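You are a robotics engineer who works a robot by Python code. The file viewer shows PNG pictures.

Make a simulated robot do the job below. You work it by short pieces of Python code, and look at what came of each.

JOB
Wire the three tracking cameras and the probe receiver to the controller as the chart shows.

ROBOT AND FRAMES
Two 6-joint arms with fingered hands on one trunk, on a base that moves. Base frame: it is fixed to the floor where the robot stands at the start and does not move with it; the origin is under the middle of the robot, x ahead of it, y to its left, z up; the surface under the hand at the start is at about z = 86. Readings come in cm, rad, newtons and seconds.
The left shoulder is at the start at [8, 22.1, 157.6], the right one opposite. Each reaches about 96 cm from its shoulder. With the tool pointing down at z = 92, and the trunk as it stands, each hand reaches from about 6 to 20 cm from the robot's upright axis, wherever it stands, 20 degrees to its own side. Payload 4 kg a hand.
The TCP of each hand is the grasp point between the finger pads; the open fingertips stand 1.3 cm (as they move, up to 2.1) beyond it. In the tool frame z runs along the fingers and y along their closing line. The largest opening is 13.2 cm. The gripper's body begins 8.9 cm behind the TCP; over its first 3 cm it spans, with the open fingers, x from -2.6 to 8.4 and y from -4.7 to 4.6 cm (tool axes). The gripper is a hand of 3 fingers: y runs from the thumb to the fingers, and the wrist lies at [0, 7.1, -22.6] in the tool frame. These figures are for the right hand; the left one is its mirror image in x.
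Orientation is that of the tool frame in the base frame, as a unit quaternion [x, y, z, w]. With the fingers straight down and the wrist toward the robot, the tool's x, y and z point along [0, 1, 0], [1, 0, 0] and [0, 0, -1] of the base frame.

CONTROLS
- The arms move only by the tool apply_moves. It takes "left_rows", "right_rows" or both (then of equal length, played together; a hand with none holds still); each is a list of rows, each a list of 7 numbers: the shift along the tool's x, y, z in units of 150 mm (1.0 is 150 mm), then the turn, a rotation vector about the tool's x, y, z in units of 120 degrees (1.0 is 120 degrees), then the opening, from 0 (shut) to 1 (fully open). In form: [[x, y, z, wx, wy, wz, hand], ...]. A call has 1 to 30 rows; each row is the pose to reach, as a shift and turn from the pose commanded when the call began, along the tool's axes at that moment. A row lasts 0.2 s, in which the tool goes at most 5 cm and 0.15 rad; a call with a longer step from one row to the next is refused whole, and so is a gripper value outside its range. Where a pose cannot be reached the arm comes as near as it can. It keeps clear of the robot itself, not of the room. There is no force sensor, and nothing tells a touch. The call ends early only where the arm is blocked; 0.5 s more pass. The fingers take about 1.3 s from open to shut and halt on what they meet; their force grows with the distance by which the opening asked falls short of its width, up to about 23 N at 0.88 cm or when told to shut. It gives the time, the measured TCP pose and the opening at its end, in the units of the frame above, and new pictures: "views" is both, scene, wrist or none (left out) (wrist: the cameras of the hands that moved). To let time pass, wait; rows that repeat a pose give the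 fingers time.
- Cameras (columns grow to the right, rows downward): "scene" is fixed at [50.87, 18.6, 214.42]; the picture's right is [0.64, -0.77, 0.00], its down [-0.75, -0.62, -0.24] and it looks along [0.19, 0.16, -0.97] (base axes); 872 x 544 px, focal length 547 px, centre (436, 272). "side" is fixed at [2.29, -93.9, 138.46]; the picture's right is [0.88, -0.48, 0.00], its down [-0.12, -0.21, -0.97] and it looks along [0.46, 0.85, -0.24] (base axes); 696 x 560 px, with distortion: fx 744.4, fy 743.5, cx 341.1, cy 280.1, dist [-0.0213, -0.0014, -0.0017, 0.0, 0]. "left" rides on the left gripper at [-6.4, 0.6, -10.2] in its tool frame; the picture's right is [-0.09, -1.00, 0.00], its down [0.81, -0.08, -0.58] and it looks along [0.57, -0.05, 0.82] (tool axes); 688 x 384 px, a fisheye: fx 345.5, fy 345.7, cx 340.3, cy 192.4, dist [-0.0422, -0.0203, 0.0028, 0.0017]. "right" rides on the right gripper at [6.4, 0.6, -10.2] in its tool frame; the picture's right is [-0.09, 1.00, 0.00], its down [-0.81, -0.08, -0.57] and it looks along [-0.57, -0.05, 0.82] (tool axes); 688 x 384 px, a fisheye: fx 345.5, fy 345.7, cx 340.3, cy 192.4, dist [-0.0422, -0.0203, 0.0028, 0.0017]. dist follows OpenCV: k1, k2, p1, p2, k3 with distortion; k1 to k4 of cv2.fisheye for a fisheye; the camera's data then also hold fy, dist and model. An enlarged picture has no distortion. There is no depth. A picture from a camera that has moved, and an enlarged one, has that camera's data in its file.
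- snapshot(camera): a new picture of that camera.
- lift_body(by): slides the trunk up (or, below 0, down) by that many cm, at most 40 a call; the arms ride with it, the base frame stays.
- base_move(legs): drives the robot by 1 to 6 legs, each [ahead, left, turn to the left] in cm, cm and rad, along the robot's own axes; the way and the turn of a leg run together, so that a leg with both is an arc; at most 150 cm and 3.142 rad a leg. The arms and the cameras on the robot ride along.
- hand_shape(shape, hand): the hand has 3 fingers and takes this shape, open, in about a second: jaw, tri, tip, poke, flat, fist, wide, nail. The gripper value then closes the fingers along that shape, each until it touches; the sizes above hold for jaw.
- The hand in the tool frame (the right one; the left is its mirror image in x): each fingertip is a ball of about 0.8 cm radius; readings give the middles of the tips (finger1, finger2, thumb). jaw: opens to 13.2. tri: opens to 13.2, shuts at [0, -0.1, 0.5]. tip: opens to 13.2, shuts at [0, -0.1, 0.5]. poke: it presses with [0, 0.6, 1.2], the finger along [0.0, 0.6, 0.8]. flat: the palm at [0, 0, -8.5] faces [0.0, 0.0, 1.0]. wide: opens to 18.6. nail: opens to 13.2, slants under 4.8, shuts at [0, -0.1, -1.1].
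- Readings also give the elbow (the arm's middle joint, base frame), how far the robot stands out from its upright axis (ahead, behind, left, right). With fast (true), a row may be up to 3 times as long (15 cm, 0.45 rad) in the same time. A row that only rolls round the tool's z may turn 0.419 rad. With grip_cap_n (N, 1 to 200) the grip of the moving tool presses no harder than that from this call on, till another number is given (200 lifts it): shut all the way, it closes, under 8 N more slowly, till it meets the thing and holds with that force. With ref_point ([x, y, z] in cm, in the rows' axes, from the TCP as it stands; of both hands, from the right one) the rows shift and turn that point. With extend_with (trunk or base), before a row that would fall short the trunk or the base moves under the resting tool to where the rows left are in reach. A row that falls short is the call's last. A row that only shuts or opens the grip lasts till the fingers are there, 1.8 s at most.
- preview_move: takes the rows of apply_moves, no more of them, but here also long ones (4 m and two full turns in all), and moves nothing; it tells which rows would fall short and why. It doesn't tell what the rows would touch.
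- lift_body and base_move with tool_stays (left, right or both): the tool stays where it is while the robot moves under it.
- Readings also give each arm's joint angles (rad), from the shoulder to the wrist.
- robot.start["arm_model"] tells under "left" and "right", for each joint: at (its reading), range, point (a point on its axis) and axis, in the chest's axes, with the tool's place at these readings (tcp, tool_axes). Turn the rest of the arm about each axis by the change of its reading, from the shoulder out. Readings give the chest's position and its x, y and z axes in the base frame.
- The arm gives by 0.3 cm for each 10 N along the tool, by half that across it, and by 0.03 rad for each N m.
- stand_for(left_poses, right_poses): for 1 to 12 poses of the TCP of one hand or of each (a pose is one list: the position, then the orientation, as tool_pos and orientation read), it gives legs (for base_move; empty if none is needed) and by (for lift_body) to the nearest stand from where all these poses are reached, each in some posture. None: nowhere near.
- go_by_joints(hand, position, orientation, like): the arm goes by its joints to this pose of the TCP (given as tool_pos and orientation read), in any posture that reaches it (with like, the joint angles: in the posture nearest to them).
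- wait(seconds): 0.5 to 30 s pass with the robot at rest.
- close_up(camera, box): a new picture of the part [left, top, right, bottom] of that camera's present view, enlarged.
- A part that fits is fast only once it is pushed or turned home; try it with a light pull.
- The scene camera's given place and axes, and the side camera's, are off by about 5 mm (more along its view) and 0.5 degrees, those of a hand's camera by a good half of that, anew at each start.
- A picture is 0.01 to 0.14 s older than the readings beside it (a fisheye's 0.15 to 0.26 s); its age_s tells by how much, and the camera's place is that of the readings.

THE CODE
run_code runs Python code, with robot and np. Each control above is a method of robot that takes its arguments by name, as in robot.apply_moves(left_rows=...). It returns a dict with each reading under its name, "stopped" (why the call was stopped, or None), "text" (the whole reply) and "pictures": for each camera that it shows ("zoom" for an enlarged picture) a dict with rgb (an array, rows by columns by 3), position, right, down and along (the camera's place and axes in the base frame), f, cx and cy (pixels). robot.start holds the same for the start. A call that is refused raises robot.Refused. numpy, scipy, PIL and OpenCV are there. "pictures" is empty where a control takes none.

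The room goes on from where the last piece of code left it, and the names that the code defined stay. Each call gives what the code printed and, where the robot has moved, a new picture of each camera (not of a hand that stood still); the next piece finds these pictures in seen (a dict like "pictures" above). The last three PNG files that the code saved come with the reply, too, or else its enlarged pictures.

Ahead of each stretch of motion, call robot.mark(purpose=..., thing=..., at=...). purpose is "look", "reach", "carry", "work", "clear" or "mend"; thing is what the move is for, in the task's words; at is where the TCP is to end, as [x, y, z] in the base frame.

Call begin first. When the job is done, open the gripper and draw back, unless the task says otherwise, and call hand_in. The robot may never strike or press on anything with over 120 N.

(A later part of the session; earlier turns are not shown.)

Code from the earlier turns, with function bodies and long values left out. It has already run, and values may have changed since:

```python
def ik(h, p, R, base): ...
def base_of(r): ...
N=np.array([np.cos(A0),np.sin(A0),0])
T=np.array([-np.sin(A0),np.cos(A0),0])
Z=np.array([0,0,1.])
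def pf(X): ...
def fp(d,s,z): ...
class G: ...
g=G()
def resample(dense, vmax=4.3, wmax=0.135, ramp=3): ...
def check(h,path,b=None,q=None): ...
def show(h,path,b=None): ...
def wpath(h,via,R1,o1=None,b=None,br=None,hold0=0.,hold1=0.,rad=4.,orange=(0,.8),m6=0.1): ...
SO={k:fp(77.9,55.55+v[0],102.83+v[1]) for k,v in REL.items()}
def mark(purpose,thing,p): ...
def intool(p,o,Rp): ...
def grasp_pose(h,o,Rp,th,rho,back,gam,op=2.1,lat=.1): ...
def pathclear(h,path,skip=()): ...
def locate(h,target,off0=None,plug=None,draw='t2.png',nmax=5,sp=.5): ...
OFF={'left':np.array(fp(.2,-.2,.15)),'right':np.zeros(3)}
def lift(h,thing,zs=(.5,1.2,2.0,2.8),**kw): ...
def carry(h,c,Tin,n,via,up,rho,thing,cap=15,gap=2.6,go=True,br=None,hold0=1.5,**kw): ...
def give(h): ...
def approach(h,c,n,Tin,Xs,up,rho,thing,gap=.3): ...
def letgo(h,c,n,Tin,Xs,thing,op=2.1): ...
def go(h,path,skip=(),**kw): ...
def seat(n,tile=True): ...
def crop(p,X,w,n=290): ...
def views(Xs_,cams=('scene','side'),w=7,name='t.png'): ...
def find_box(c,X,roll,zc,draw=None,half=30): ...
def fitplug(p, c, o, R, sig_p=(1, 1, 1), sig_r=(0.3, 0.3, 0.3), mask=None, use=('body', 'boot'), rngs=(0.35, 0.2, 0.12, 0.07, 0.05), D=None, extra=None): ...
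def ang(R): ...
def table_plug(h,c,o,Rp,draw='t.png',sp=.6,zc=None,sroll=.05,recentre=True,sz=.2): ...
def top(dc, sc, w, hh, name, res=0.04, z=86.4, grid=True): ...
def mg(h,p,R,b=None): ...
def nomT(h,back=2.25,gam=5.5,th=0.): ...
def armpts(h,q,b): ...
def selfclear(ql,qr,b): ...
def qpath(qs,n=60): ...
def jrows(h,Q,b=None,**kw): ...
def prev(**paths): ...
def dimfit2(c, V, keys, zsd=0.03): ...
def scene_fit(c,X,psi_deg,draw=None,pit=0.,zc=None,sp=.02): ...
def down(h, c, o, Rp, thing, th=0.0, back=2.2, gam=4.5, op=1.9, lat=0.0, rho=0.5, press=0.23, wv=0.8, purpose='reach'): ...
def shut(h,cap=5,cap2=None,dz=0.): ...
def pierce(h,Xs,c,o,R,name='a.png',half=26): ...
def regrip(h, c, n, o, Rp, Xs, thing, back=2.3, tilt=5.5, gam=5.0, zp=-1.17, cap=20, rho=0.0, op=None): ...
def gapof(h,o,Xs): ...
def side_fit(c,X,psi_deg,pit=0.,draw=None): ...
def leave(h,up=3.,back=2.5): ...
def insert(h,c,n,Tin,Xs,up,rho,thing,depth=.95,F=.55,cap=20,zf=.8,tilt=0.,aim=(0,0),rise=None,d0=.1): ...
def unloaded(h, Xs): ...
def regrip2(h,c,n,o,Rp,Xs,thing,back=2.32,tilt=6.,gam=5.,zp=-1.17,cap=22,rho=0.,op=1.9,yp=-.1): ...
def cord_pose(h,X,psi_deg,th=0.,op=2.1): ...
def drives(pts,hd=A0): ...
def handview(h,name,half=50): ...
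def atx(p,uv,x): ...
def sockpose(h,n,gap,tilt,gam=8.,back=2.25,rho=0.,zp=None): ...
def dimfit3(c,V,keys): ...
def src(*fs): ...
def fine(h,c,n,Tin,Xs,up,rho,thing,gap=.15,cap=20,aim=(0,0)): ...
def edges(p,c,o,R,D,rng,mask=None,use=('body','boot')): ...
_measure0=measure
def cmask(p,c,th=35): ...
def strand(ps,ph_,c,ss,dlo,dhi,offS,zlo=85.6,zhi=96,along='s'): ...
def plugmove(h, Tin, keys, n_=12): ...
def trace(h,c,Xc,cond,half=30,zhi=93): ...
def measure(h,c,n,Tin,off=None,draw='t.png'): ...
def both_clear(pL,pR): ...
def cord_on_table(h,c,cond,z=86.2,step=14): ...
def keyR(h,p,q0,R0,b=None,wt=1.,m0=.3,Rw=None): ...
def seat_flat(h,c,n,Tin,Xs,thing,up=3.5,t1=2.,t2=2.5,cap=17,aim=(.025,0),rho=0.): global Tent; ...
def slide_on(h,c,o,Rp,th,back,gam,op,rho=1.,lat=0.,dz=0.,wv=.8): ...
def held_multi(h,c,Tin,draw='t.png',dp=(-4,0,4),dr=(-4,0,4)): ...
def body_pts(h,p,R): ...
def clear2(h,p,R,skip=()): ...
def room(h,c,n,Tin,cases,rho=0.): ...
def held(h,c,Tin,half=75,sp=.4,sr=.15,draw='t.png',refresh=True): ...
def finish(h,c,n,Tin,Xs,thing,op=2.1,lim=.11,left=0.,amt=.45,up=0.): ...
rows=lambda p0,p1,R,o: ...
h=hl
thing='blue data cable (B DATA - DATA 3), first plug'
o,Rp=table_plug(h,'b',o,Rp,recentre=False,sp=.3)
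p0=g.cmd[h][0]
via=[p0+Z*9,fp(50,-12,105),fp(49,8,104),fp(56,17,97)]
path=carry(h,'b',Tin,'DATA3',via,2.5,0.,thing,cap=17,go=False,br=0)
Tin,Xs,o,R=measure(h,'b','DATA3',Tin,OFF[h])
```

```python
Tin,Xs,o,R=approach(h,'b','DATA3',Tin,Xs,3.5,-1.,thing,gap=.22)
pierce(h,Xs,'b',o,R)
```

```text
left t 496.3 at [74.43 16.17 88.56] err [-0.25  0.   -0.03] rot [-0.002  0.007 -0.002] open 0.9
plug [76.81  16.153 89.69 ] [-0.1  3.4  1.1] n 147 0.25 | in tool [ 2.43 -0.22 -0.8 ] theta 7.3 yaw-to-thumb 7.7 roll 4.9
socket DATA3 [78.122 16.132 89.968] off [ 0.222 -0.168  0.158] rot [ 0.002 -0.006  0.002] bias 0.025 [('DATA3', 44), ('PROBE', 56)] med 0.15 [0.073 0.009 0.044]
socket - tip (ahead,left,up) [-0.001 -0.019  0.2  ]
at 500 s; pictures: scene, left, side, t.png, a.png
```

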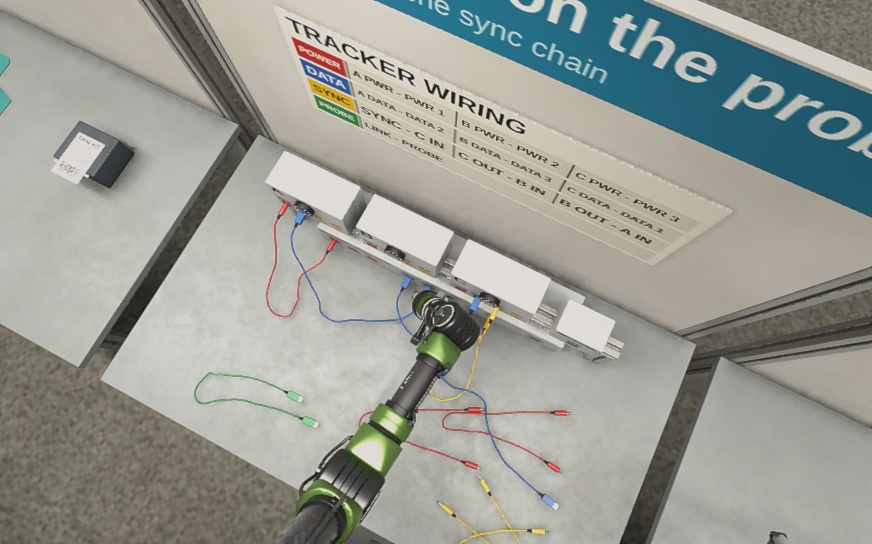

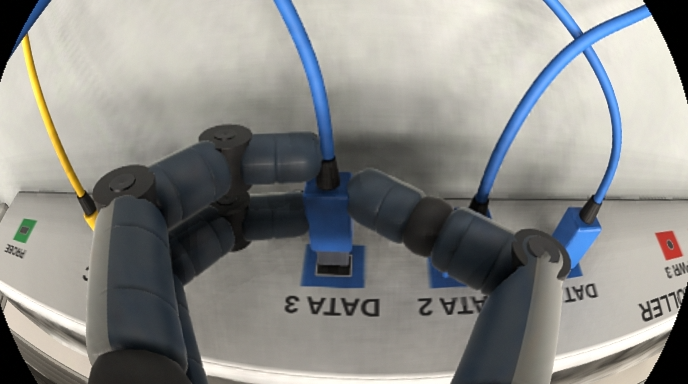

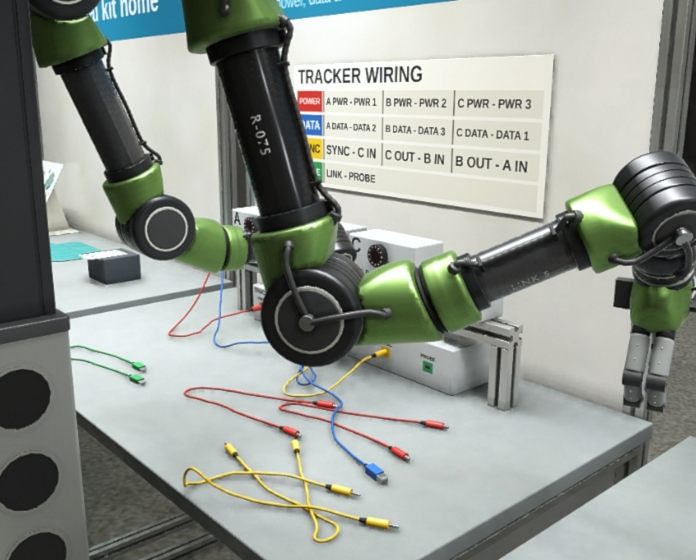

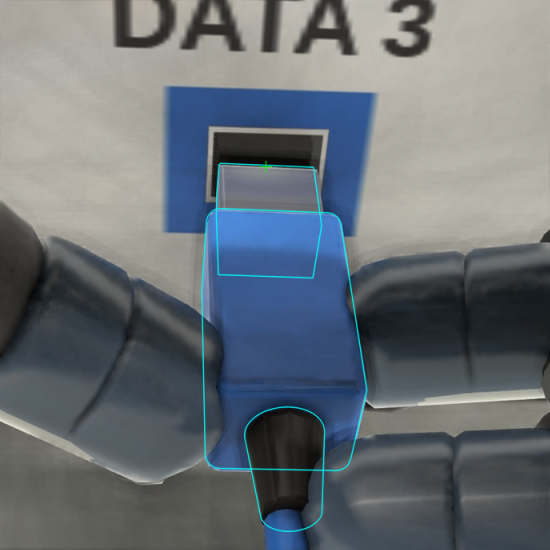

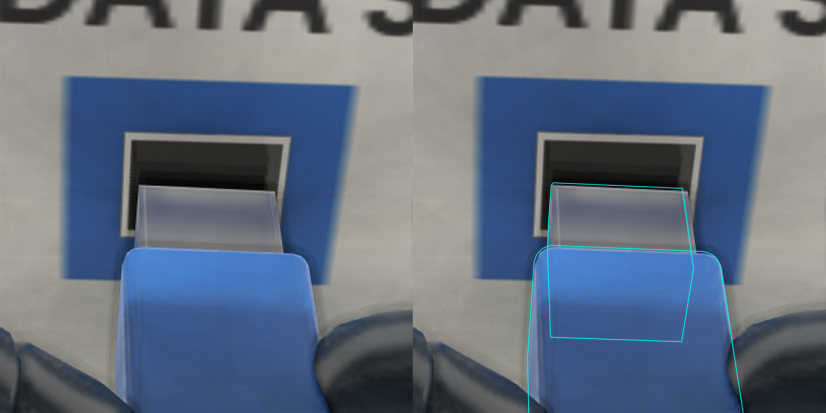

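```python
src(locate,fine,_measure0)
X0=SO['DATA3']+np.array([.402,-.045,.182])@np.array([N,T,Z])
Tin,Xs,o,R=measure(h,'b','DATA3',Tin,X0-SO['DATA3'])
pierce(h,Xs,'b',o,R)
print(g.r['left_fingertips'],pf(np.array(g.r['left_tool_pos'])) if 'left_tool_pos' in g.r else [k for k in g.r])
```

```text
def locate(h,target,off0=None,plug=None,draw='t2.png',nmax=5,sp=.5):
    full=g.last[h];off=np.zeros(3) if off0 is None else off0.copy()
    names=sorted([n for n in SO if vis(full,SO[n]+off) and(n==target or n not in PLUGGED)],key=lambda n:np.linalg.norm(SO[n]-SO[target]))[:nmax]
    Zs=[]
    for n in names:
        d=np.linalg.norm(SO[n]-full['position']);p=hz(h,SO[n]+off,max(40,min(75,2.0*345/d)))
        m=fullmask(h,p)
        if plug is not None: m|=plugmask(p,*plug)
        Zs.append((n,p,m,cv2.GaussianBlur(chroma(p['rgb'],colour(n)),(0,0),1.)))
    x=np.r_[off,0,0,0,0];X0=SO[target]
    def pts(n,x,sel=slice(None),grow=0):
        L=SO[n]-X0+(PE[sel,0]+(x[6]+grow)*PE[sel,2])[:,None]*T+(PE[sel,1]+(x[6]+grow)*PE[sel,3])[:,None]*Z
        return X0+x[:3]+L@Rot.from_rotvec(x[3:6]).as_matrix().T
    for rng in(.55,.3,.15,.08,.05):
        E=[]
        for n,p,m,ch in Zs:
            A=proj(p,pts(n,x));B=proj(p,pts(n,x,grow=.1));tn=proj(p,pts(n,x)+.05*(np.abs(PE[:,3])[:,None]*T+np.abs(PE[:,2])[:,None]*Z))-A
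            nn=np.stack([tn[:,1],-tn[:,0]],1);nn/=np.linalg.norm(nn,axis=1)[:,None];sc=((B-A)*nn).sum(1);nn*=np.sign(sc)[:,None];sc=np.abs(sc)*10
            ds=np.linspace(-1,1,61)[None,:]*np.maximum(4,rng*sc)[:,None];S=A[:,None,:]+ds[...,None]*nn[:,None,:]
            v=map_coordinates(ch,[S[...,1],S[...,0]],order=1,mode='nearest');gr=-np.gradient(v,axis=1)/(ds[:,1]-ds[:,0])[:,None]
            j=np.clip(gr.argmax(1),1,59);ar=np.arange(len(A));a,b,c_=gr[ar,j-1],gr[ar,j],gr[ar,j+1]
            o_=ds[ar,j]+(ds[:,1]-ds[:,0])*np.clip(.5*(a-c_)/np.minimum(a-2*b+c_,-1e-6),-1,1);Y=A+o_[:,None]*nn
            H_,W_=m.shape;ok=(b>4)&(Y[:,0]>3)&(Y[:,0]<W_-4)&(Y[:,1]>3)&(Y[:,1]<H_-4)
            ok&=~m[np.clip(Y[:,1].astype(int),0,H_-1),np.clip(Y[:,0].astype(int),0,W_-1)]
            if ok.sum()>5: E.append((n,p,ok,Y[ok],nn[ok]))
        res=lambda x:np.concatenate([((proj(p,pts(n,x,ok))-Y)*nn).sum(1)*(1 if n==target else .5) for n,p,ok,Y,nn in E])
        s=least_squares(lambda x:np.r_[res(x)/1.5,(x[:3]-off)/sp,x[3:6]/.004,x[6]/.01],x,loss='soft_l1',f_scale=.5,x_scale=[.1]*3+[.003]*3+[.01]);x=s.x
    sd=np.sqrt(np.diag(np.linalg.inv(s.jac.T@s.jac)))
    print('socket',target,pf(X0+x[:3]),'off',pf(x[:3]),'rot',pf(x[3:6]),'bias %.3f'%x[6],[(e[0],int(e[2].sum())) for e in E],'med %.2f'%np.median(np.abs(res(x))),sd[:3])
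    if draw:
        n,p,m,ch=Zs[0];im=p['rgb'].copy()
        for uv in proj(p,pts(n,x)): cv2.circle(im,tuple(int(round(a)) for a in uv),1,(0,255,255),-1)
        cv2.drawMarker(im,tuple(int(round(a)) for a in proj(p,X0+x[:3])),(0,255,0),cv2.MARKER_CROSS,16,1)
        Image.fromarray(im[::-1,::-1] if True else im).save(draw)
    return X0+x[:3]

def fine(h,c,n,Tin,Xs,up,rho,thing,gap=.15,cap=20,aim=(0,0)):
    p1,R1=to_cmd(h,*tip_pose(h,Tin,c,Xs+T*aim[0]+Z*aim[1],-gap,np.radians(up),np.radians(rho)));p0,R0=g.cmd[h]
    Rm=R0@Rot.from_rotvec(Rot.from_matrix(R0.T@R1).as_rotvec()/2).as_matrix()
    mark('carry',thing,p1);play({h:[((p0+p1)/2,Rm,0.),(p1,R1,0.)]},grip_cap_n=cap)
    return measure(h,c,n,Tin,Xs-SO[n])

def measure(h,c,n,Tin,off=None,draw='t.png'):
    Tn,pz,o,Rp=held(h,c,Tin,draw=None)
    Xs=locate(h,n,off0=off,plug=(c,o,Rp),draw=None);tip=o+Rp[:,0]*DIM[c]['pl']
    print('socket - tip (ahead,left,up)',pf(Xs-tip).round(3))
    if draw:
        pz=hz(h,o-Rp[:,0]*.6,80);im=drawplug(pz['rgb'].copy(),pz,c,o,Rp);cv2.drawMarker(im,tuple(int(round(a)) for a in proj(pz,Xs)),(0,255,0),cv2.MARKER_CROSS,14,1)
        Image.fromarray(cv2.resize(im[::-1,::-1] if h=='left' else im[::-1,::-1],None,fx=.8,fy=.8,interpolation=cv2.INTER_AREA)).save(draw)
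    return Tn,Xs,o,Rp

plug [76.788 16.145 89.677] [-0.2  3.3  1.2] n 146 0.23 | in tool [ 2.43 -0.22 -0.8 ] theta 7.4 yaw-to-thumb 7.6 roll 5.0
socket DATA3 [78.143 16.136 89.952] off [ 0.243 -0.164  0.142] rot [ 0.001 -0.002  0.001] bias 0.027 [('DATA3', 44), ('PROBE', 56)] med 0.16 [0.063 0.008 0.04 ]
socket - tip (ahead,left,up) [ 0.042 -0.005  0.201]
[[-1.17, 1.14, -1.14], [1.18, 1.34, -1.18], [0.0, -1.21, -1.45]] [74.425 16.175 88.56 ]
at 507 s; pictures: t.png, a.png
```

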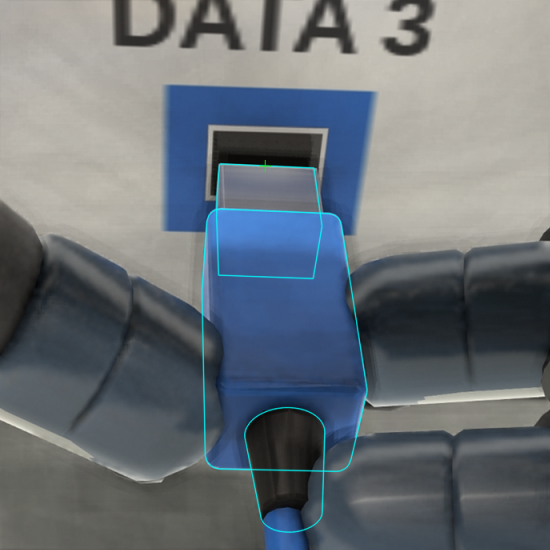

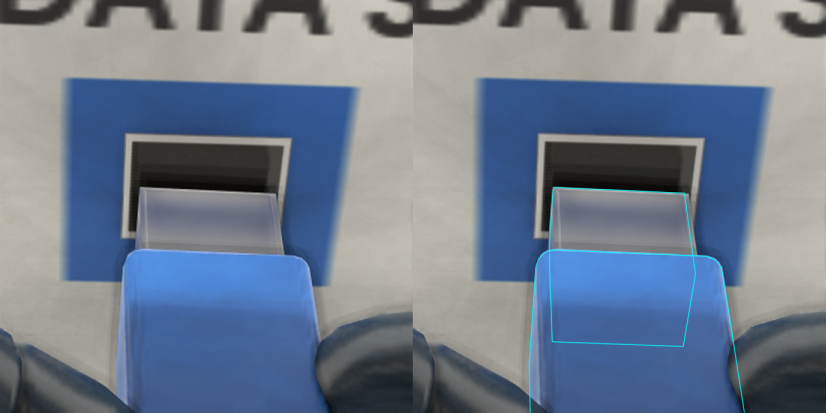

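```python
Tin,Xs,o,R=fine(h,'b','DATA3',Tin,Xs,3.5,-.5,thing,gap=.15,cap=17)
pierce(h,Xs,'b',o,R)
```

```text
left t 508.2 at [74.42 16.09 88.74] err [-0.15 -0.05 -0.03] rot [ 0.001  0.007 -0.003] open 0.9
plug [76.647 16.115 89.977] [-0.2  3.5  0.6] n 145 0.2 | in tool [ 2.44 -0.22 -0.8 ] theta 7.4 yaw-to-thumb 7.6 roll 5.1
socket DATA3 [78.087 16.164 90.036] off [ 0.187 -0.136  0.226] rot [ 0.002 -0.004  0.001] bias 0.022 [('DATA3', 44), ('PROBE', 56)] med 0.15 [0.062 0.008 0.039]
socket - tip (ahead,left,up) [ 0.128  0.054 -0.02 ]
at 512 s; pictures: scene, side, t.png, a.png
```

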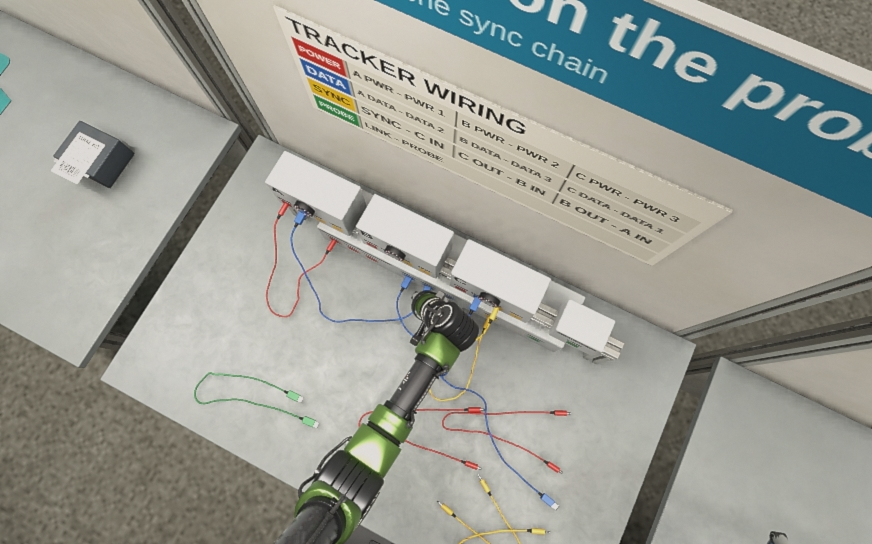

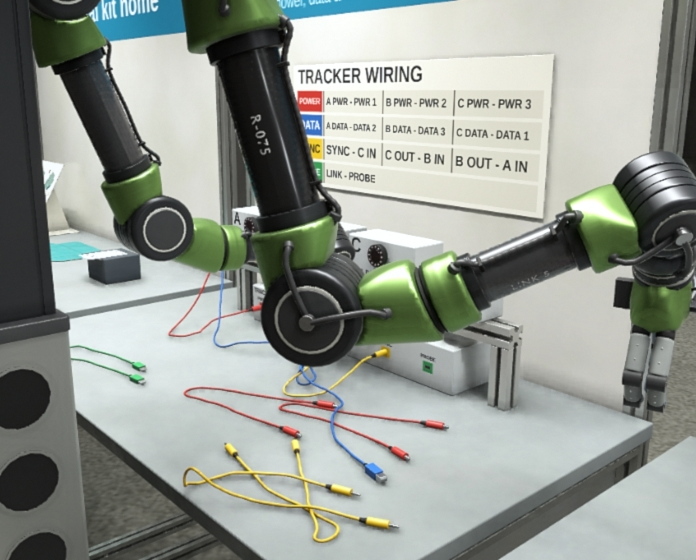

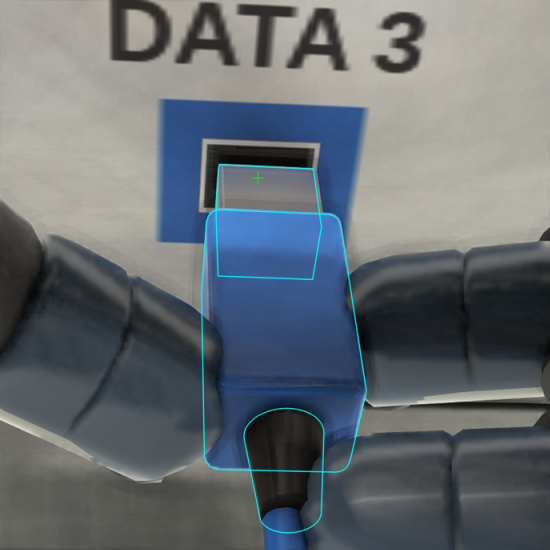

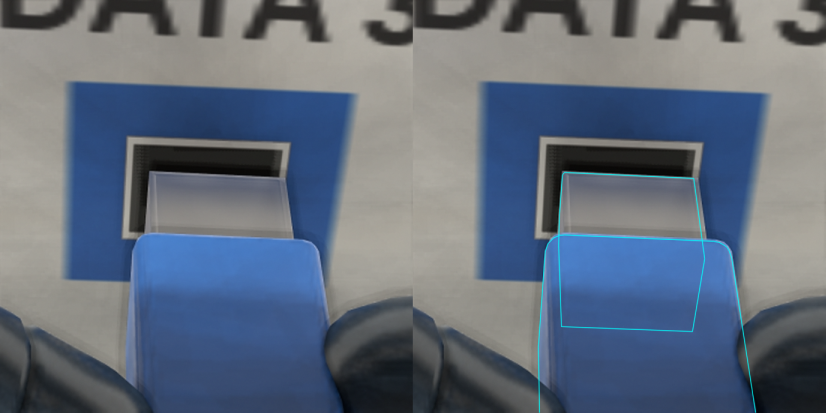

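```python
Tin,Xs,o,R=seat_flat(h,'b','DATA3',Tin,Xs,thing,up=3.5,t1=2,t2=2.5,cap=17,aim=(.025,0),rho=-.5)
```

```text
left t 514.4 at [75.58 16.18 88.91] err [-0.55  0.02 -0.2 ] rot [-0.002  0.009  0.004] open 0.91
[[-1.19, 1.08, -1.2], [1.29, 1.28, -1.06], [0.0, -1.21, -1.45]]
socket DATA3 [78.123 16.005 89.899] off [ 0.223 -0.295  0.089] rot [ 0.003 -0.001  0.003] bias 0.026 [('DATA3', 23), ('PROBE', 56)] med 0.10 [0.065 0.008 0.044]
plug [77.681 15.993 89.909] [-0.7 -0.3  0.1] 97 0.31 in tool [ 2.33 -0.17 -0.57] socket-face [ 0.442  0.013 -0.01 ]
gap on the axis 0.428
left t 516.0 at [76.14 16.2  88.84] err [-0.99  0.07 -0.51] rot [-0.005  0.012  0.002] open 0.87
[[-1.19, 1.08, -1.2], [1.29, 1.28, -1.06], [0.04, -1.16, -1.31]]
socket DATA3 [78.07  16.006 89.952] off [ 0.17  -0.294  0.142] rot [-0.    -0.001  0.007] bias 0.026 [('DATA3', 16), ('PROBE', 56)] med 0.17 [0.065 0.008 0.042]
plug [78.151 16.001 89.952] [-0.3  0.   0.9] 97 0.24 in tool [ 2.21 -0.14 -0.6 ] socket-face [-0.081  0.006 -0.   ]
gap on the axis -0.081
{'dev': 0.43, 'lens': 3.57, 'plugs': 0.28, 'table': 2.69}
at 516 s; pictures: scene, left, side, t.png
```

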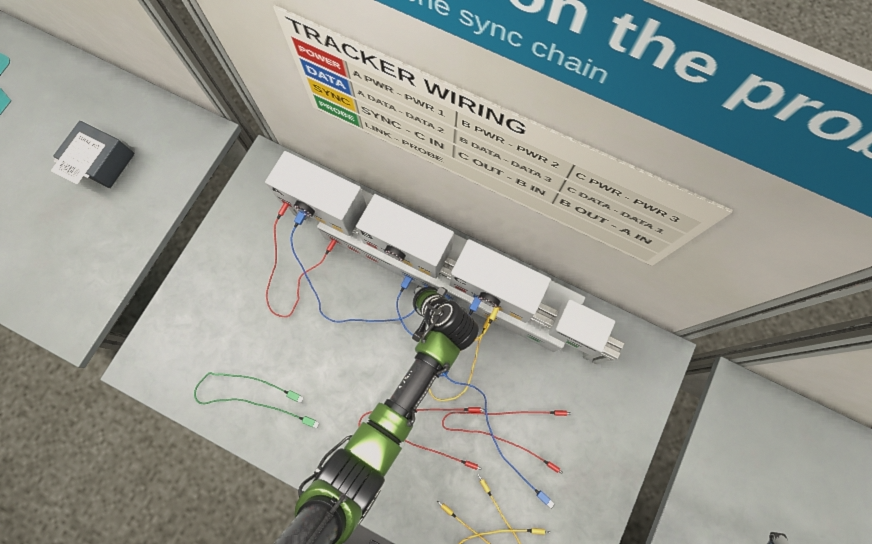

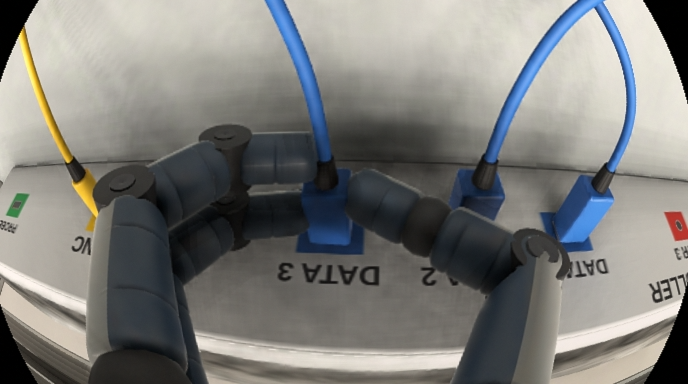

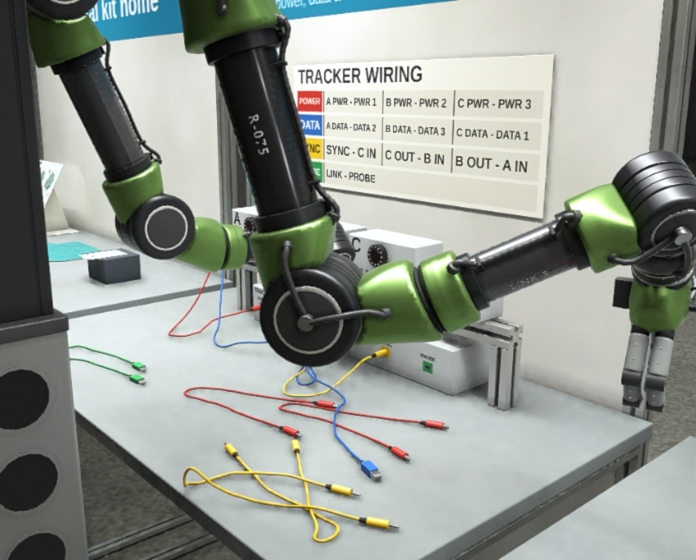

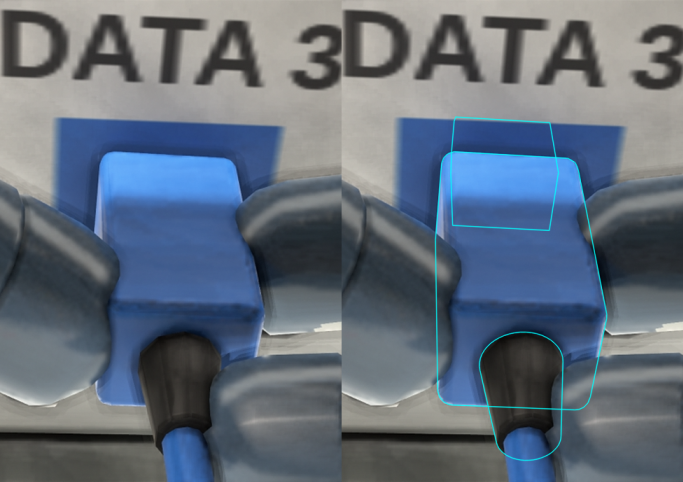

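```python
Tin,Xs,o,R=finish(h,'b','DATA3',Tin,Xs,thing,op=2.1,lim=.11,left=-.1,amt=.45)
top(52,-10,70,56,'top.png',res=0.06)
```

```text
left t 517.2 at [76.04 16.13 88.55] err [ 0.15 -0.11 -0.  ] rot [-0.001 -0.001  0.001] open 0.88
socket DATA3 [78.066 16.275 89.949] off [ 0.166 -0.025  0.139] rot [ 0.004 -0.001  0.004] bias 0.023 [('DATA3', 27), ('PROBE', 56)] med 0.13 [0.067 0.008 0.041]
plug [78.096 16.264 89.93 ] [-0.3  2.8  1.2] 101 0.2 in tool [ 2.33 -0.14 -0.69] socket-face [-0.03   0.011  0.019]
gap on the axis 0.002
left t 518.1 at [75.91 15.98 88.75] err [-0.1  -0.14 -0.01] rot [0.001 0.001 0.001] open 2.15
socket DATA3 [78.373 16.138 89.822] off [ 0.473 -0.162  0.012] rot [-0.003  0.001 -0.014] bias -0.006 [('DATA3', 23), ('PROBE', 56)] med 0.44 [0.089 0.017 0.052]
plug [78.111 16.088 89.912] [0.2 3.2 1.6] 181 0.52 in tool [ 2.51 -0.25 -0.57] socket-face [ 0.262  0.049 -0.09 ]
gap on the axis 0.116
['PWR1', 'APWR', 'SYNC', 'CIN', 'DATA1', 'CDATA', 'DATA2', 'ADATA', 'DATA3']
at 518 s; pictures: scene, left, side, t.png, top.png
```

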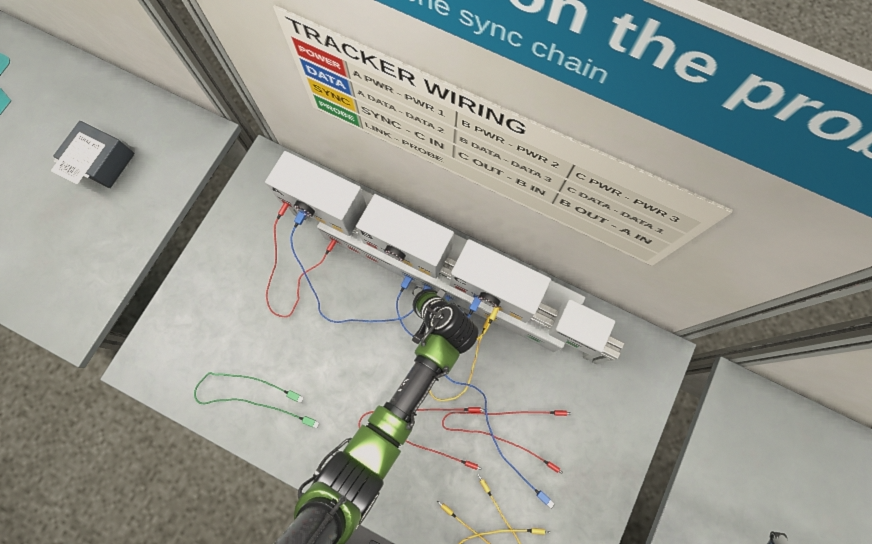

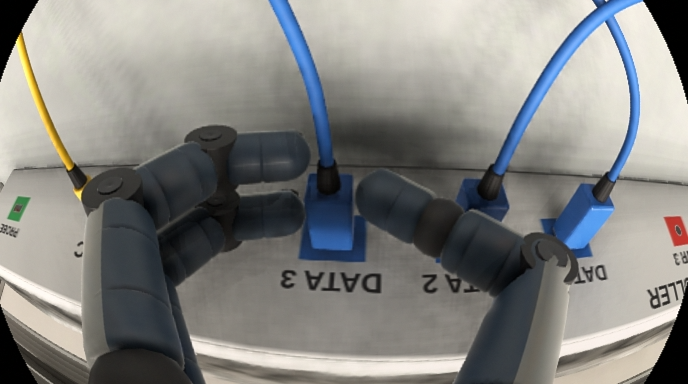

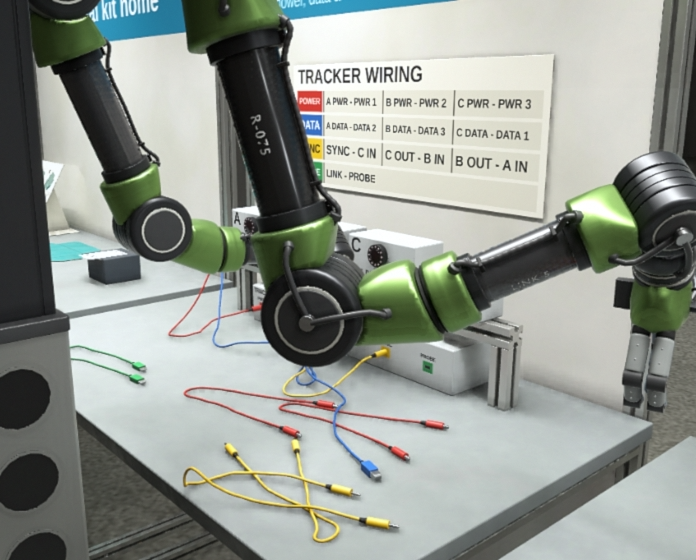

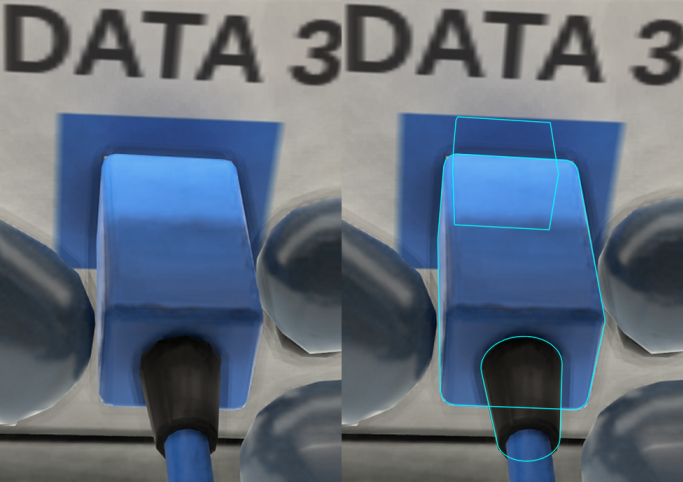

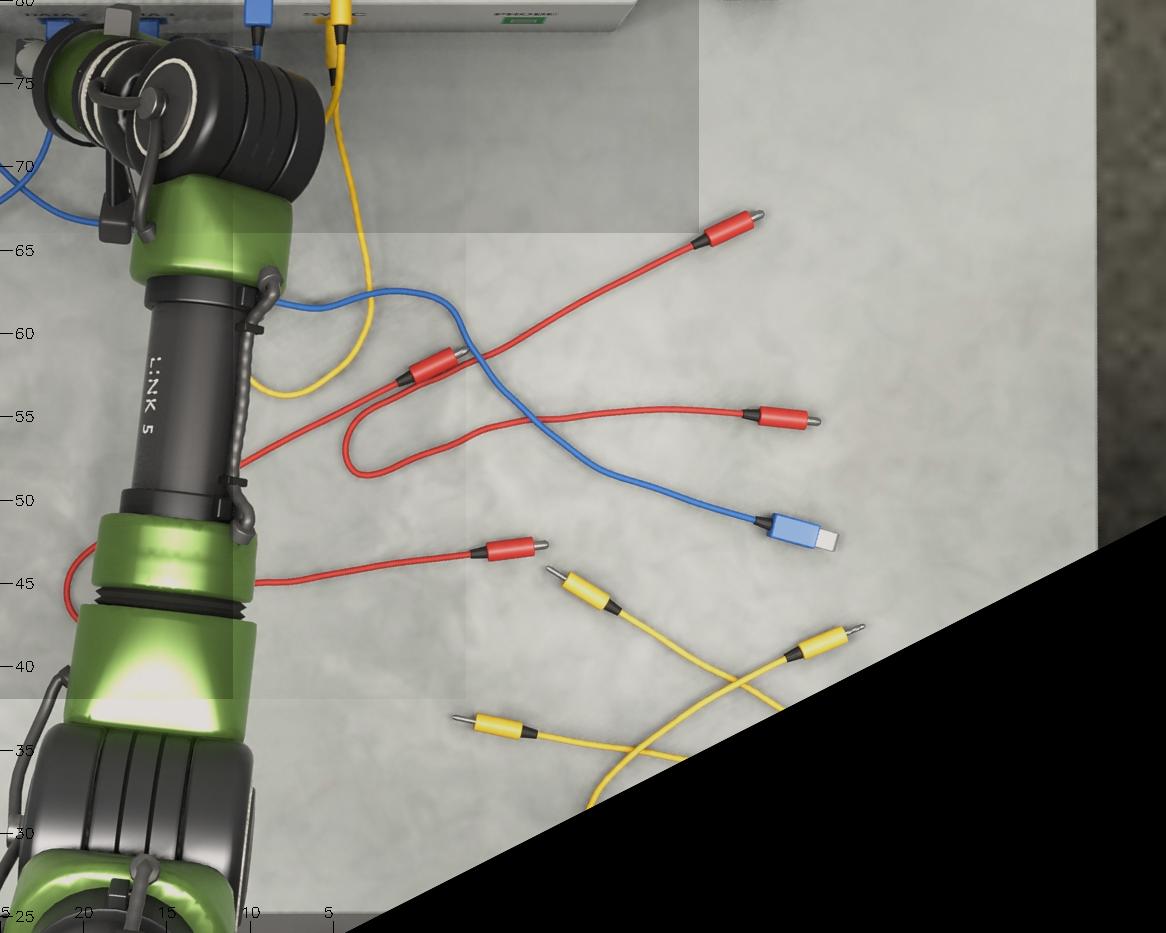

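```python
g.nopin=True
Tin,Xs,o,R=measure(h,'b','DATA3',Tin,np.array([.17,-.1,.14])@np.array([N,T,Z]));gapof(h,o,Xs);g.nopin=False
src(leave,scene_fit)
oB,RB=scene_fit('b',fp(48.1,-22.7,86.4),-106,draw='a.png')[:2]
print(pf(oB),ang(RB))
```

```text
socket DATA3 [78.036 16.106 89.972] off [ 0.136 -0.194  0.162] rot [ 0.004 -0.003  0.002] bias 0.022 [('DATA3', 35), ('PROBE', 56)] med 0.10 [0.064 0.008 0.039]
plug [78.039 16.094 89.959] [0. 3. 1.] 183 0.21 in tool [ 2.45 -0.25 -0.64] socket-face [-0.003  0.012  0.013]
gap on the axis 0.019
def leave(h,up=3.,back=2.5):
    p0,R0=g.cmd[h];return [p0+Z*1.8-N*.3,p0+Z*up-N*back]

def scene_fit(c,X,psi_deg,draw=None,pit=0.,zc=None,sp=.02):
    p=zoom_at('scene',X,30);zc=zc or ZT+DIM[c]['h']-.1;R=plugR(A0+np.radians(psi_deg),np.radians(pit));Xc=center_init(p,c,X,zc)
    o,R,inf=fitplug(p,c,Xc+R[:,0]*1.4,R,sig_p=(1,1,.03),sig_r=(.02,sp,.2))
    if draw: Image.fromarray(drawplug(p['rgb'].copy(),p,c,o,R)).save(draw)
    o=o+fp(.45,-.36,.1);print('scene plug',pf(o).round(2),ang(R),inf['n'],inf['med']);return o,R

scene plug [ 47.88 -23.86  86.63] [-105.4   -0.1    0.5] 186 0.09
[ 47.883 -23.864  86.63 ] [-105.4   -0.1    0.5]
at 518 s; pictures: t.png, a.png
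```

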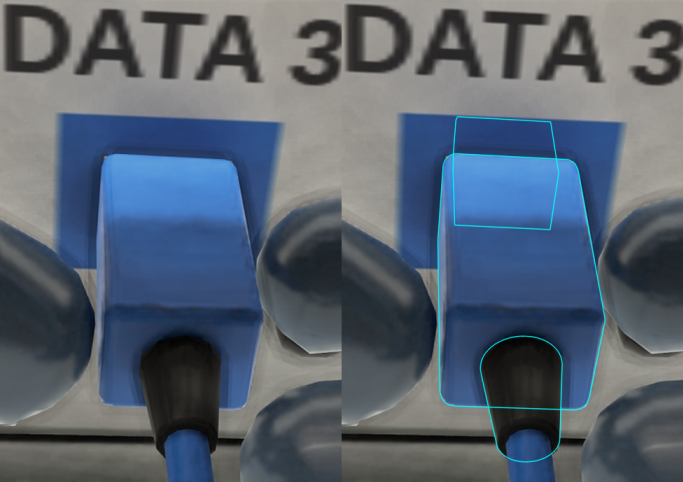

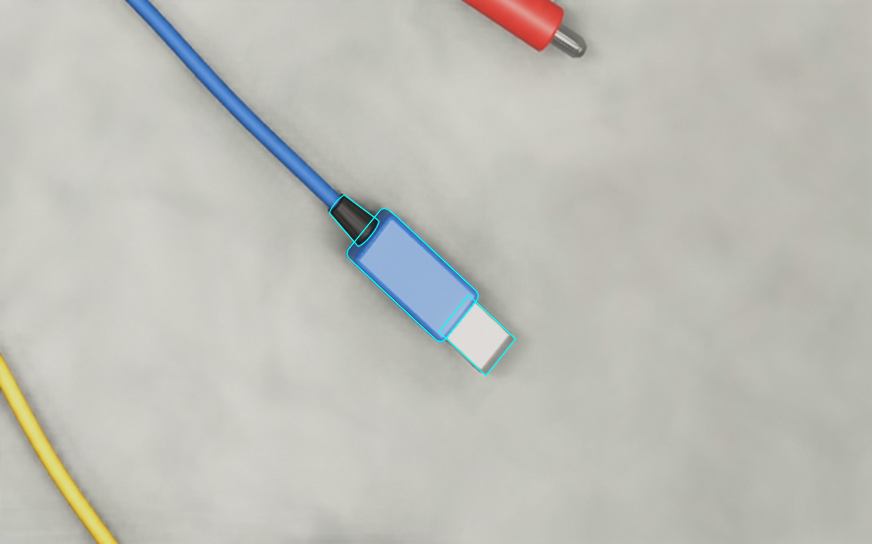

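```python
pg,Rg=grasp_pose(h,oB,RB,np.radians(4),np.radians(1),2.23,np.radians(8),op=2.3,lat=0)
b=base_of(g.r)
print([(x[0].round(2),round(float(x[1]),2)) for x in ik(h,pg,Rg,b)])
ph=pg+Z*2.1
p0,R0=g.cmd[h]
path=resample(wpath(h,leave(h)+[fp(62,16,96),fp(51,4,97),ph+Z*6,ph],Rg,2.3/13.2,br=0,hold0=6,hold1=3,rad=5))
show(h,path);print(pathclear(h,path,('DATA3',)))
m,j,q=check(h,path);print(m)
```

```text
[(array([-1.04,  0.03,  0.  ,  1.41, -0.44, -0.88, -2.3 ]), 0.7), (array([-1.04,  0.03,  0.  ,  1.41,  2.7 ,  0.88,  0.84]), 0.16)]
left 18 rows; min margin 0.46 jump 0.17 q end [-1.04  0.02  0.    1.49 -0.42 -0.94 -2.33] tilt max 16 zmin 88.0
{'dev': 0.78, 'lens': 4.27, 'plugs': 1.64, 'table': 2.17}
[0.72 0.66 0.64 0.67 0.68 0.59 0.53 0.48 0.46 0.48 0.52 0.58 0.64 0.72 0.74 0.67 0.65 0.67]
at 518 s; pictures: none, as the robot has not moved
```

```python
thing='blue data cable (B DATA - DATA 3), second plug'
mark('reach',thing,ph)
r=go(h,path,('DATA3',));print(r['stopped'])
o,Rp=table_plug(h,'b',oB,RB)
```

```text
left 18 rows; min margin 0.46 jump 0.17 q end [-1.04  0.02  0.    1.49 -0.42 -0.94 -2.33] tilt max 16 zmin 88.0
{'dev': 0.78, 'lens': 4.27, 'plugs': 1.64, 'table': 2.17}
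left t 522.3 at [ 48.3  -21.87  87.76] err [-0.08 -0.11 -0.2 ] rot [ 0.001 -0.    -0.002] open 2.17
None
table plug [ 47.94 -23.57  86.59] [-105.8    1.1    0.2] 185 0.21 in tool [ 1.75 -0.39  1.39] tool-cmd [-0.04  0.03 -0.09]
at 522 s; pictures: scene, left, side, t.png
```

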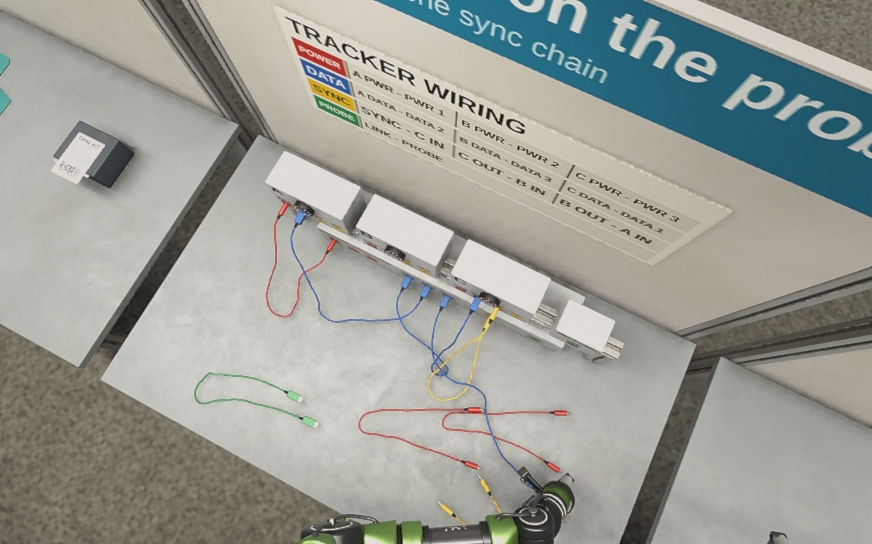

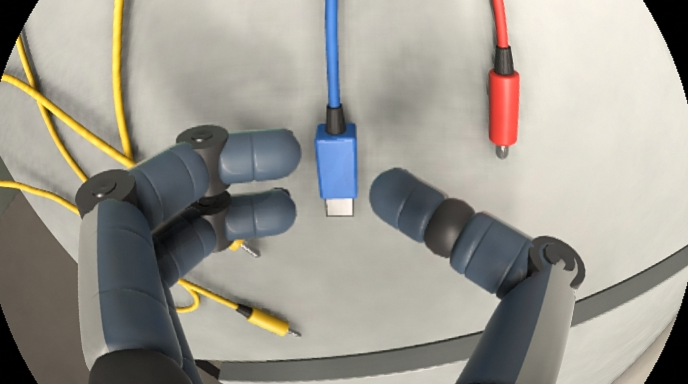

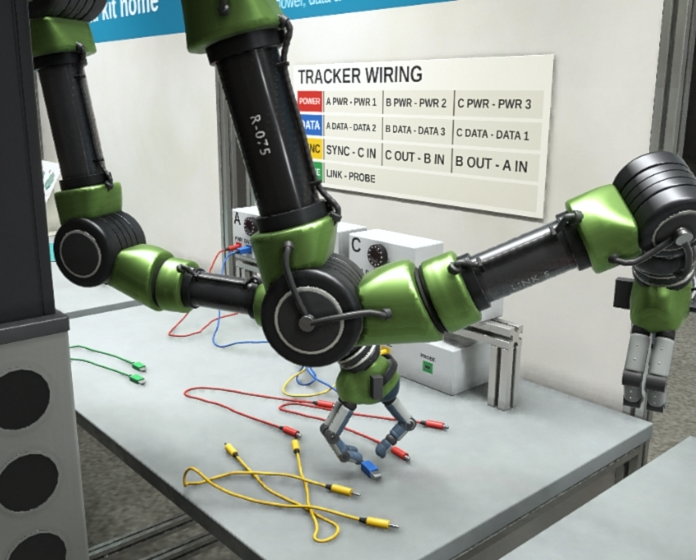

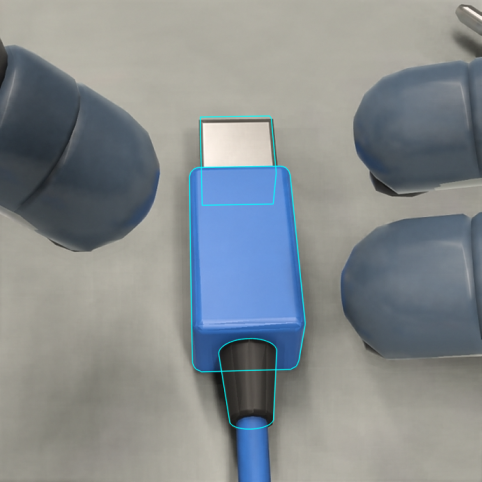

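```python
Tin=down(h,'b',o,Rp,thing,th=5,back=2.23,gam=8,op=2.3,lat=0,rho=1,press=.1,wv=.4)
print(pf(g.cmd[h][0]))
o,Rp=table_plug(h,'b',o,Rp,recentre=False,sp=.3)
views([fp(63,10,87)],w=14,name='a.png')
top(64,14,44,32,'top.png',res=0.04)
```

```text
contact by eye 85.91 by command 85.88
left t 523.6 at [ 48.56 -21.59  85.93] err [ 0.06 -0.11  0.14] rot [-0.002 -0.002  0.001] open 2.25
tips pushed up by [0.   0.   0.07] [[-1.18, 1.82, -1.09], [1.16, 1.98, -0.95], [0.02, -1.94, -1.25]]
[ 48.495 -21.48   85.79 ]
table plug [ 48.09 -23.67  86.56] [-105.6    0.8    0.1] 180 0.2 in tool [ 2.28 -0.39 -0.55] tool-cmd [0.11 0.01 0.02]
at 524 s; pictures: scene, left, side, t.png, a.png, top.png
```

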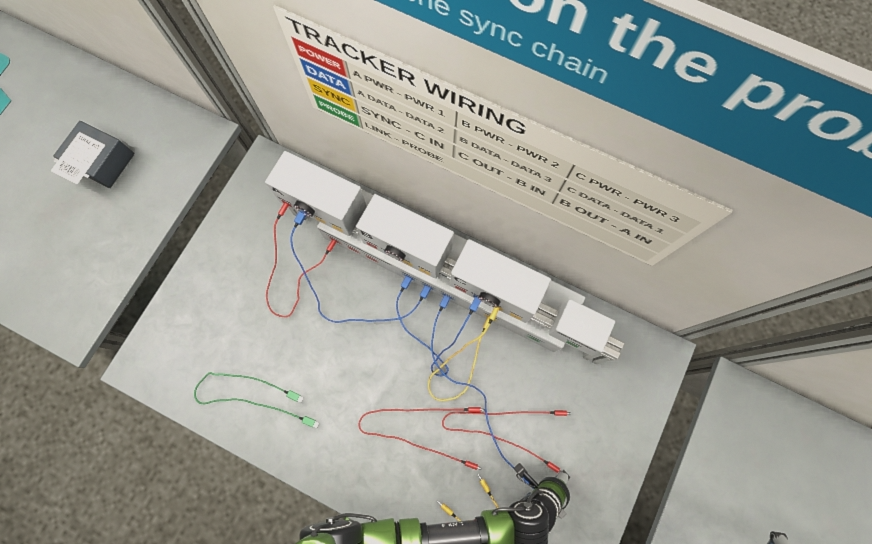

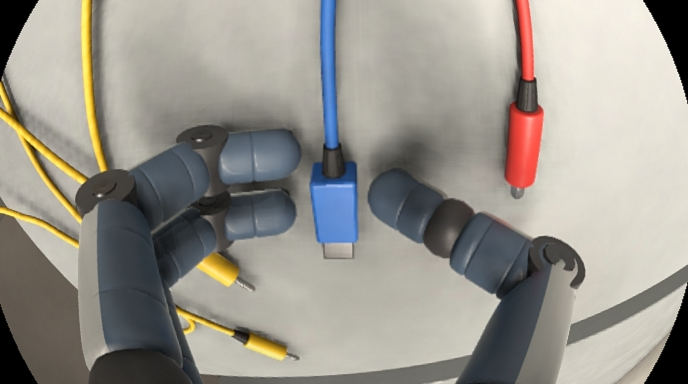

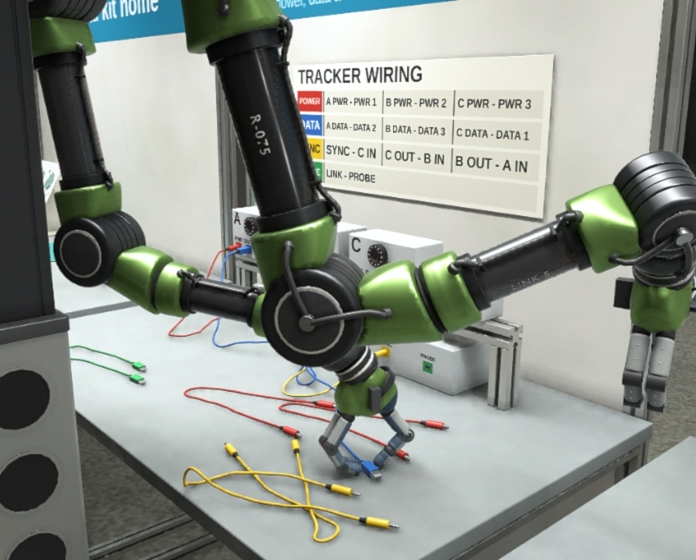

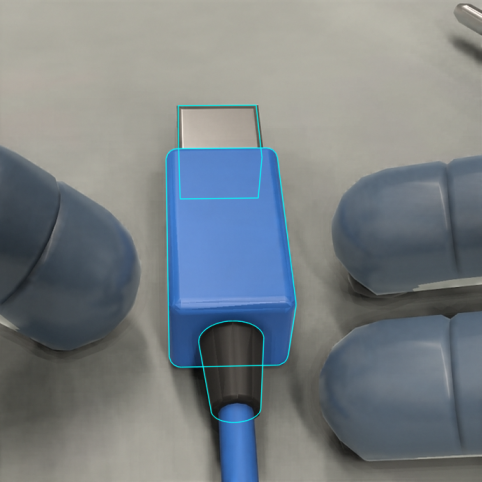

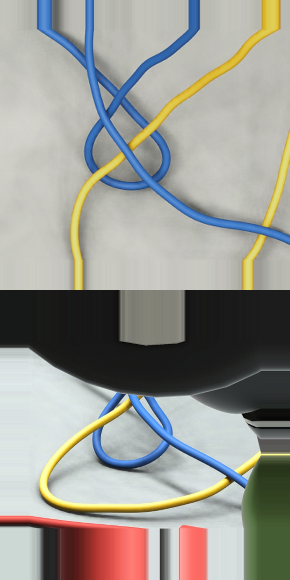

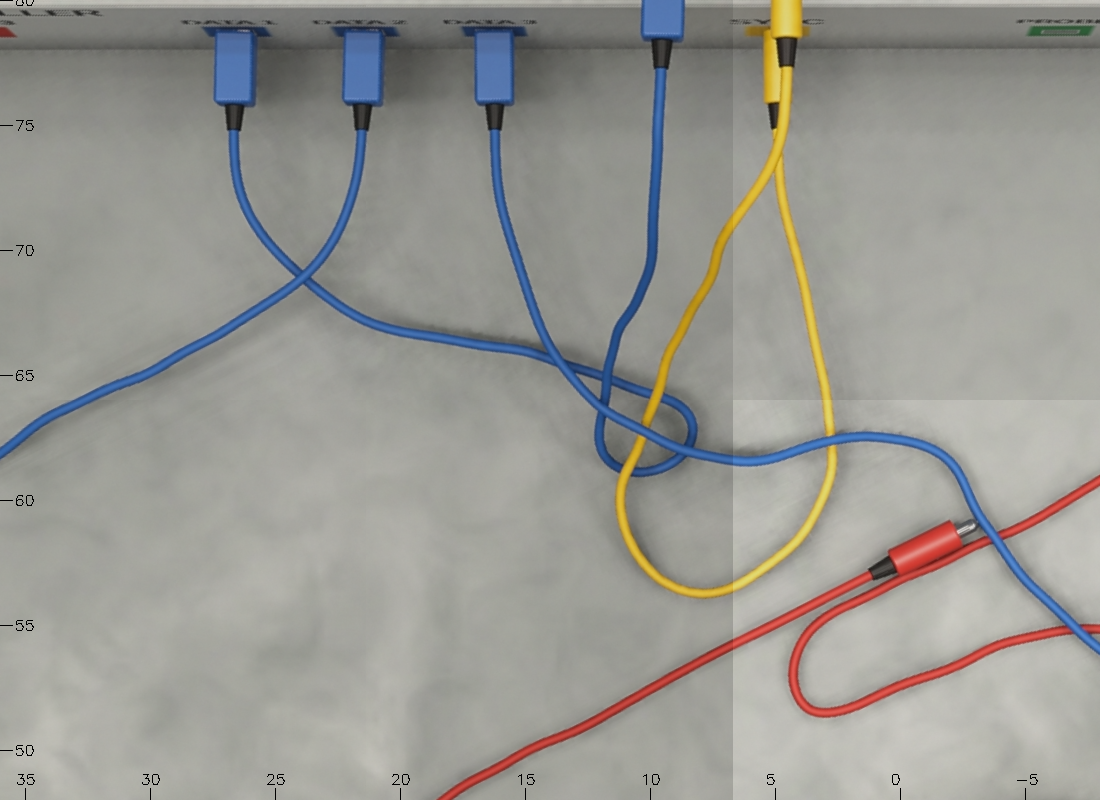

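```python
Tin=intool(g.last[h],o,Rp)
shut(h,5,15)
lift(h,thing)
Tin=held(h,'b',Tin)[0]
room(h,'b','BDATA',Tin,((-.3,3.5),(.95,5.5),(1.2,8)),0.)
p0=g.cmd[h][0]
via=[p0+Z*5+T*2,fp(47,-6,101),fp(46,14,105),fp(54,29,105)]
path=carry(h,'b',Tin,'BDATA',via,2.5,0.,thing,cap=17,go=False,br=0)
for p,R,_ in path[::3]:
    Rp_=R@Tin[1];print(pf(p).round(1),ang(Rp_))
```

```text
left t 524.5 at [ 48.57 -21.64  85.97] err [ 0.07 -0.16  0.18] rot [-0.004 -0.003  0.001] open 0.83
[[-1.17, 1.09, -1.03], [1.24, 1.29, -1.03], [-0.07, -1.49, -1.15]]
left t 525.0 at [ 48.67 -21.59  85.82] err [ 0.18 -0.11  0.03] rot [-0.003  0.     0.001] open 0.88
[[-1.23, 1.05, -1.07], [1.21, 1.33, -1.11], [0.03, -1.25, -1.31]]
left t 526.4 at [ 48.38 -21.56  88.52] err [-0.12 -0.08 -0.07] rot [-0.002  0.003  0.001] open 0.85
[[-1.23, 1.05, -1.07], [1.21, 1.33, -1.11], [0.03, -1.25, -1.31]]
plug [ 47.703 -23.631  89.561] [-107.3    1.7    2.8] n 142 0.3 | in tool [ 2.24 -0.21 -0.75] theta 3.3 yaw-to-thumb 6.1 roll 4.4
depth -0.3 up 3.5 rho 0.0 {'dev': 2.01, 'lens': 1.46, 'plugs': (11.89, 'DATA1')} lean 4.4 tilt 6.8
depth 0.95 up 5.5 rho 0.0 {'dev': 0.77, 'lens': 0.46, 'plugs': (11.55, 'DATA1')} lean 4.4 tilt 8.8
depth 1.2 up 8 rho 0.0 {'dev': 0.52, 'lens': 0.45, 'plugs': (11.32, 'DATA1')} lean 4.4 tilt 11.3
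left 20 rows; min margin 0.12 jump 0.2 q end [ 0.2   0.24  0.    1.63 -0.57 -1.56 -1.92] tilt max 7 zmin 89.9
{'dev': 4.13, 'lens': 3.47, 'plugs': 12.36, 'table': 4.07}
margin at full depth [0.49, 0.3]
NOT MOVED
[ 48.5 -21.   89.9] [-107.4    1.7    2.9]
[ 47.8 -13.   97.2] [-92.    1.5   2. ]
[ 46.8  -1.5 101.9] [-73.6   1.4   1.3]
[ 46.3  10.7 104.3] [-54.9   1.4   0.8]
[ 50.4  22.3 105. ] [-35.8   1.6   0.4]
[ 59.8  29.4 104.3] [-16.5   2.    0.2]
[ 70.7  30.1 102.5] [0.  2.5 0. ]
at 526 s; pictures: scene, left, side, t.png
```

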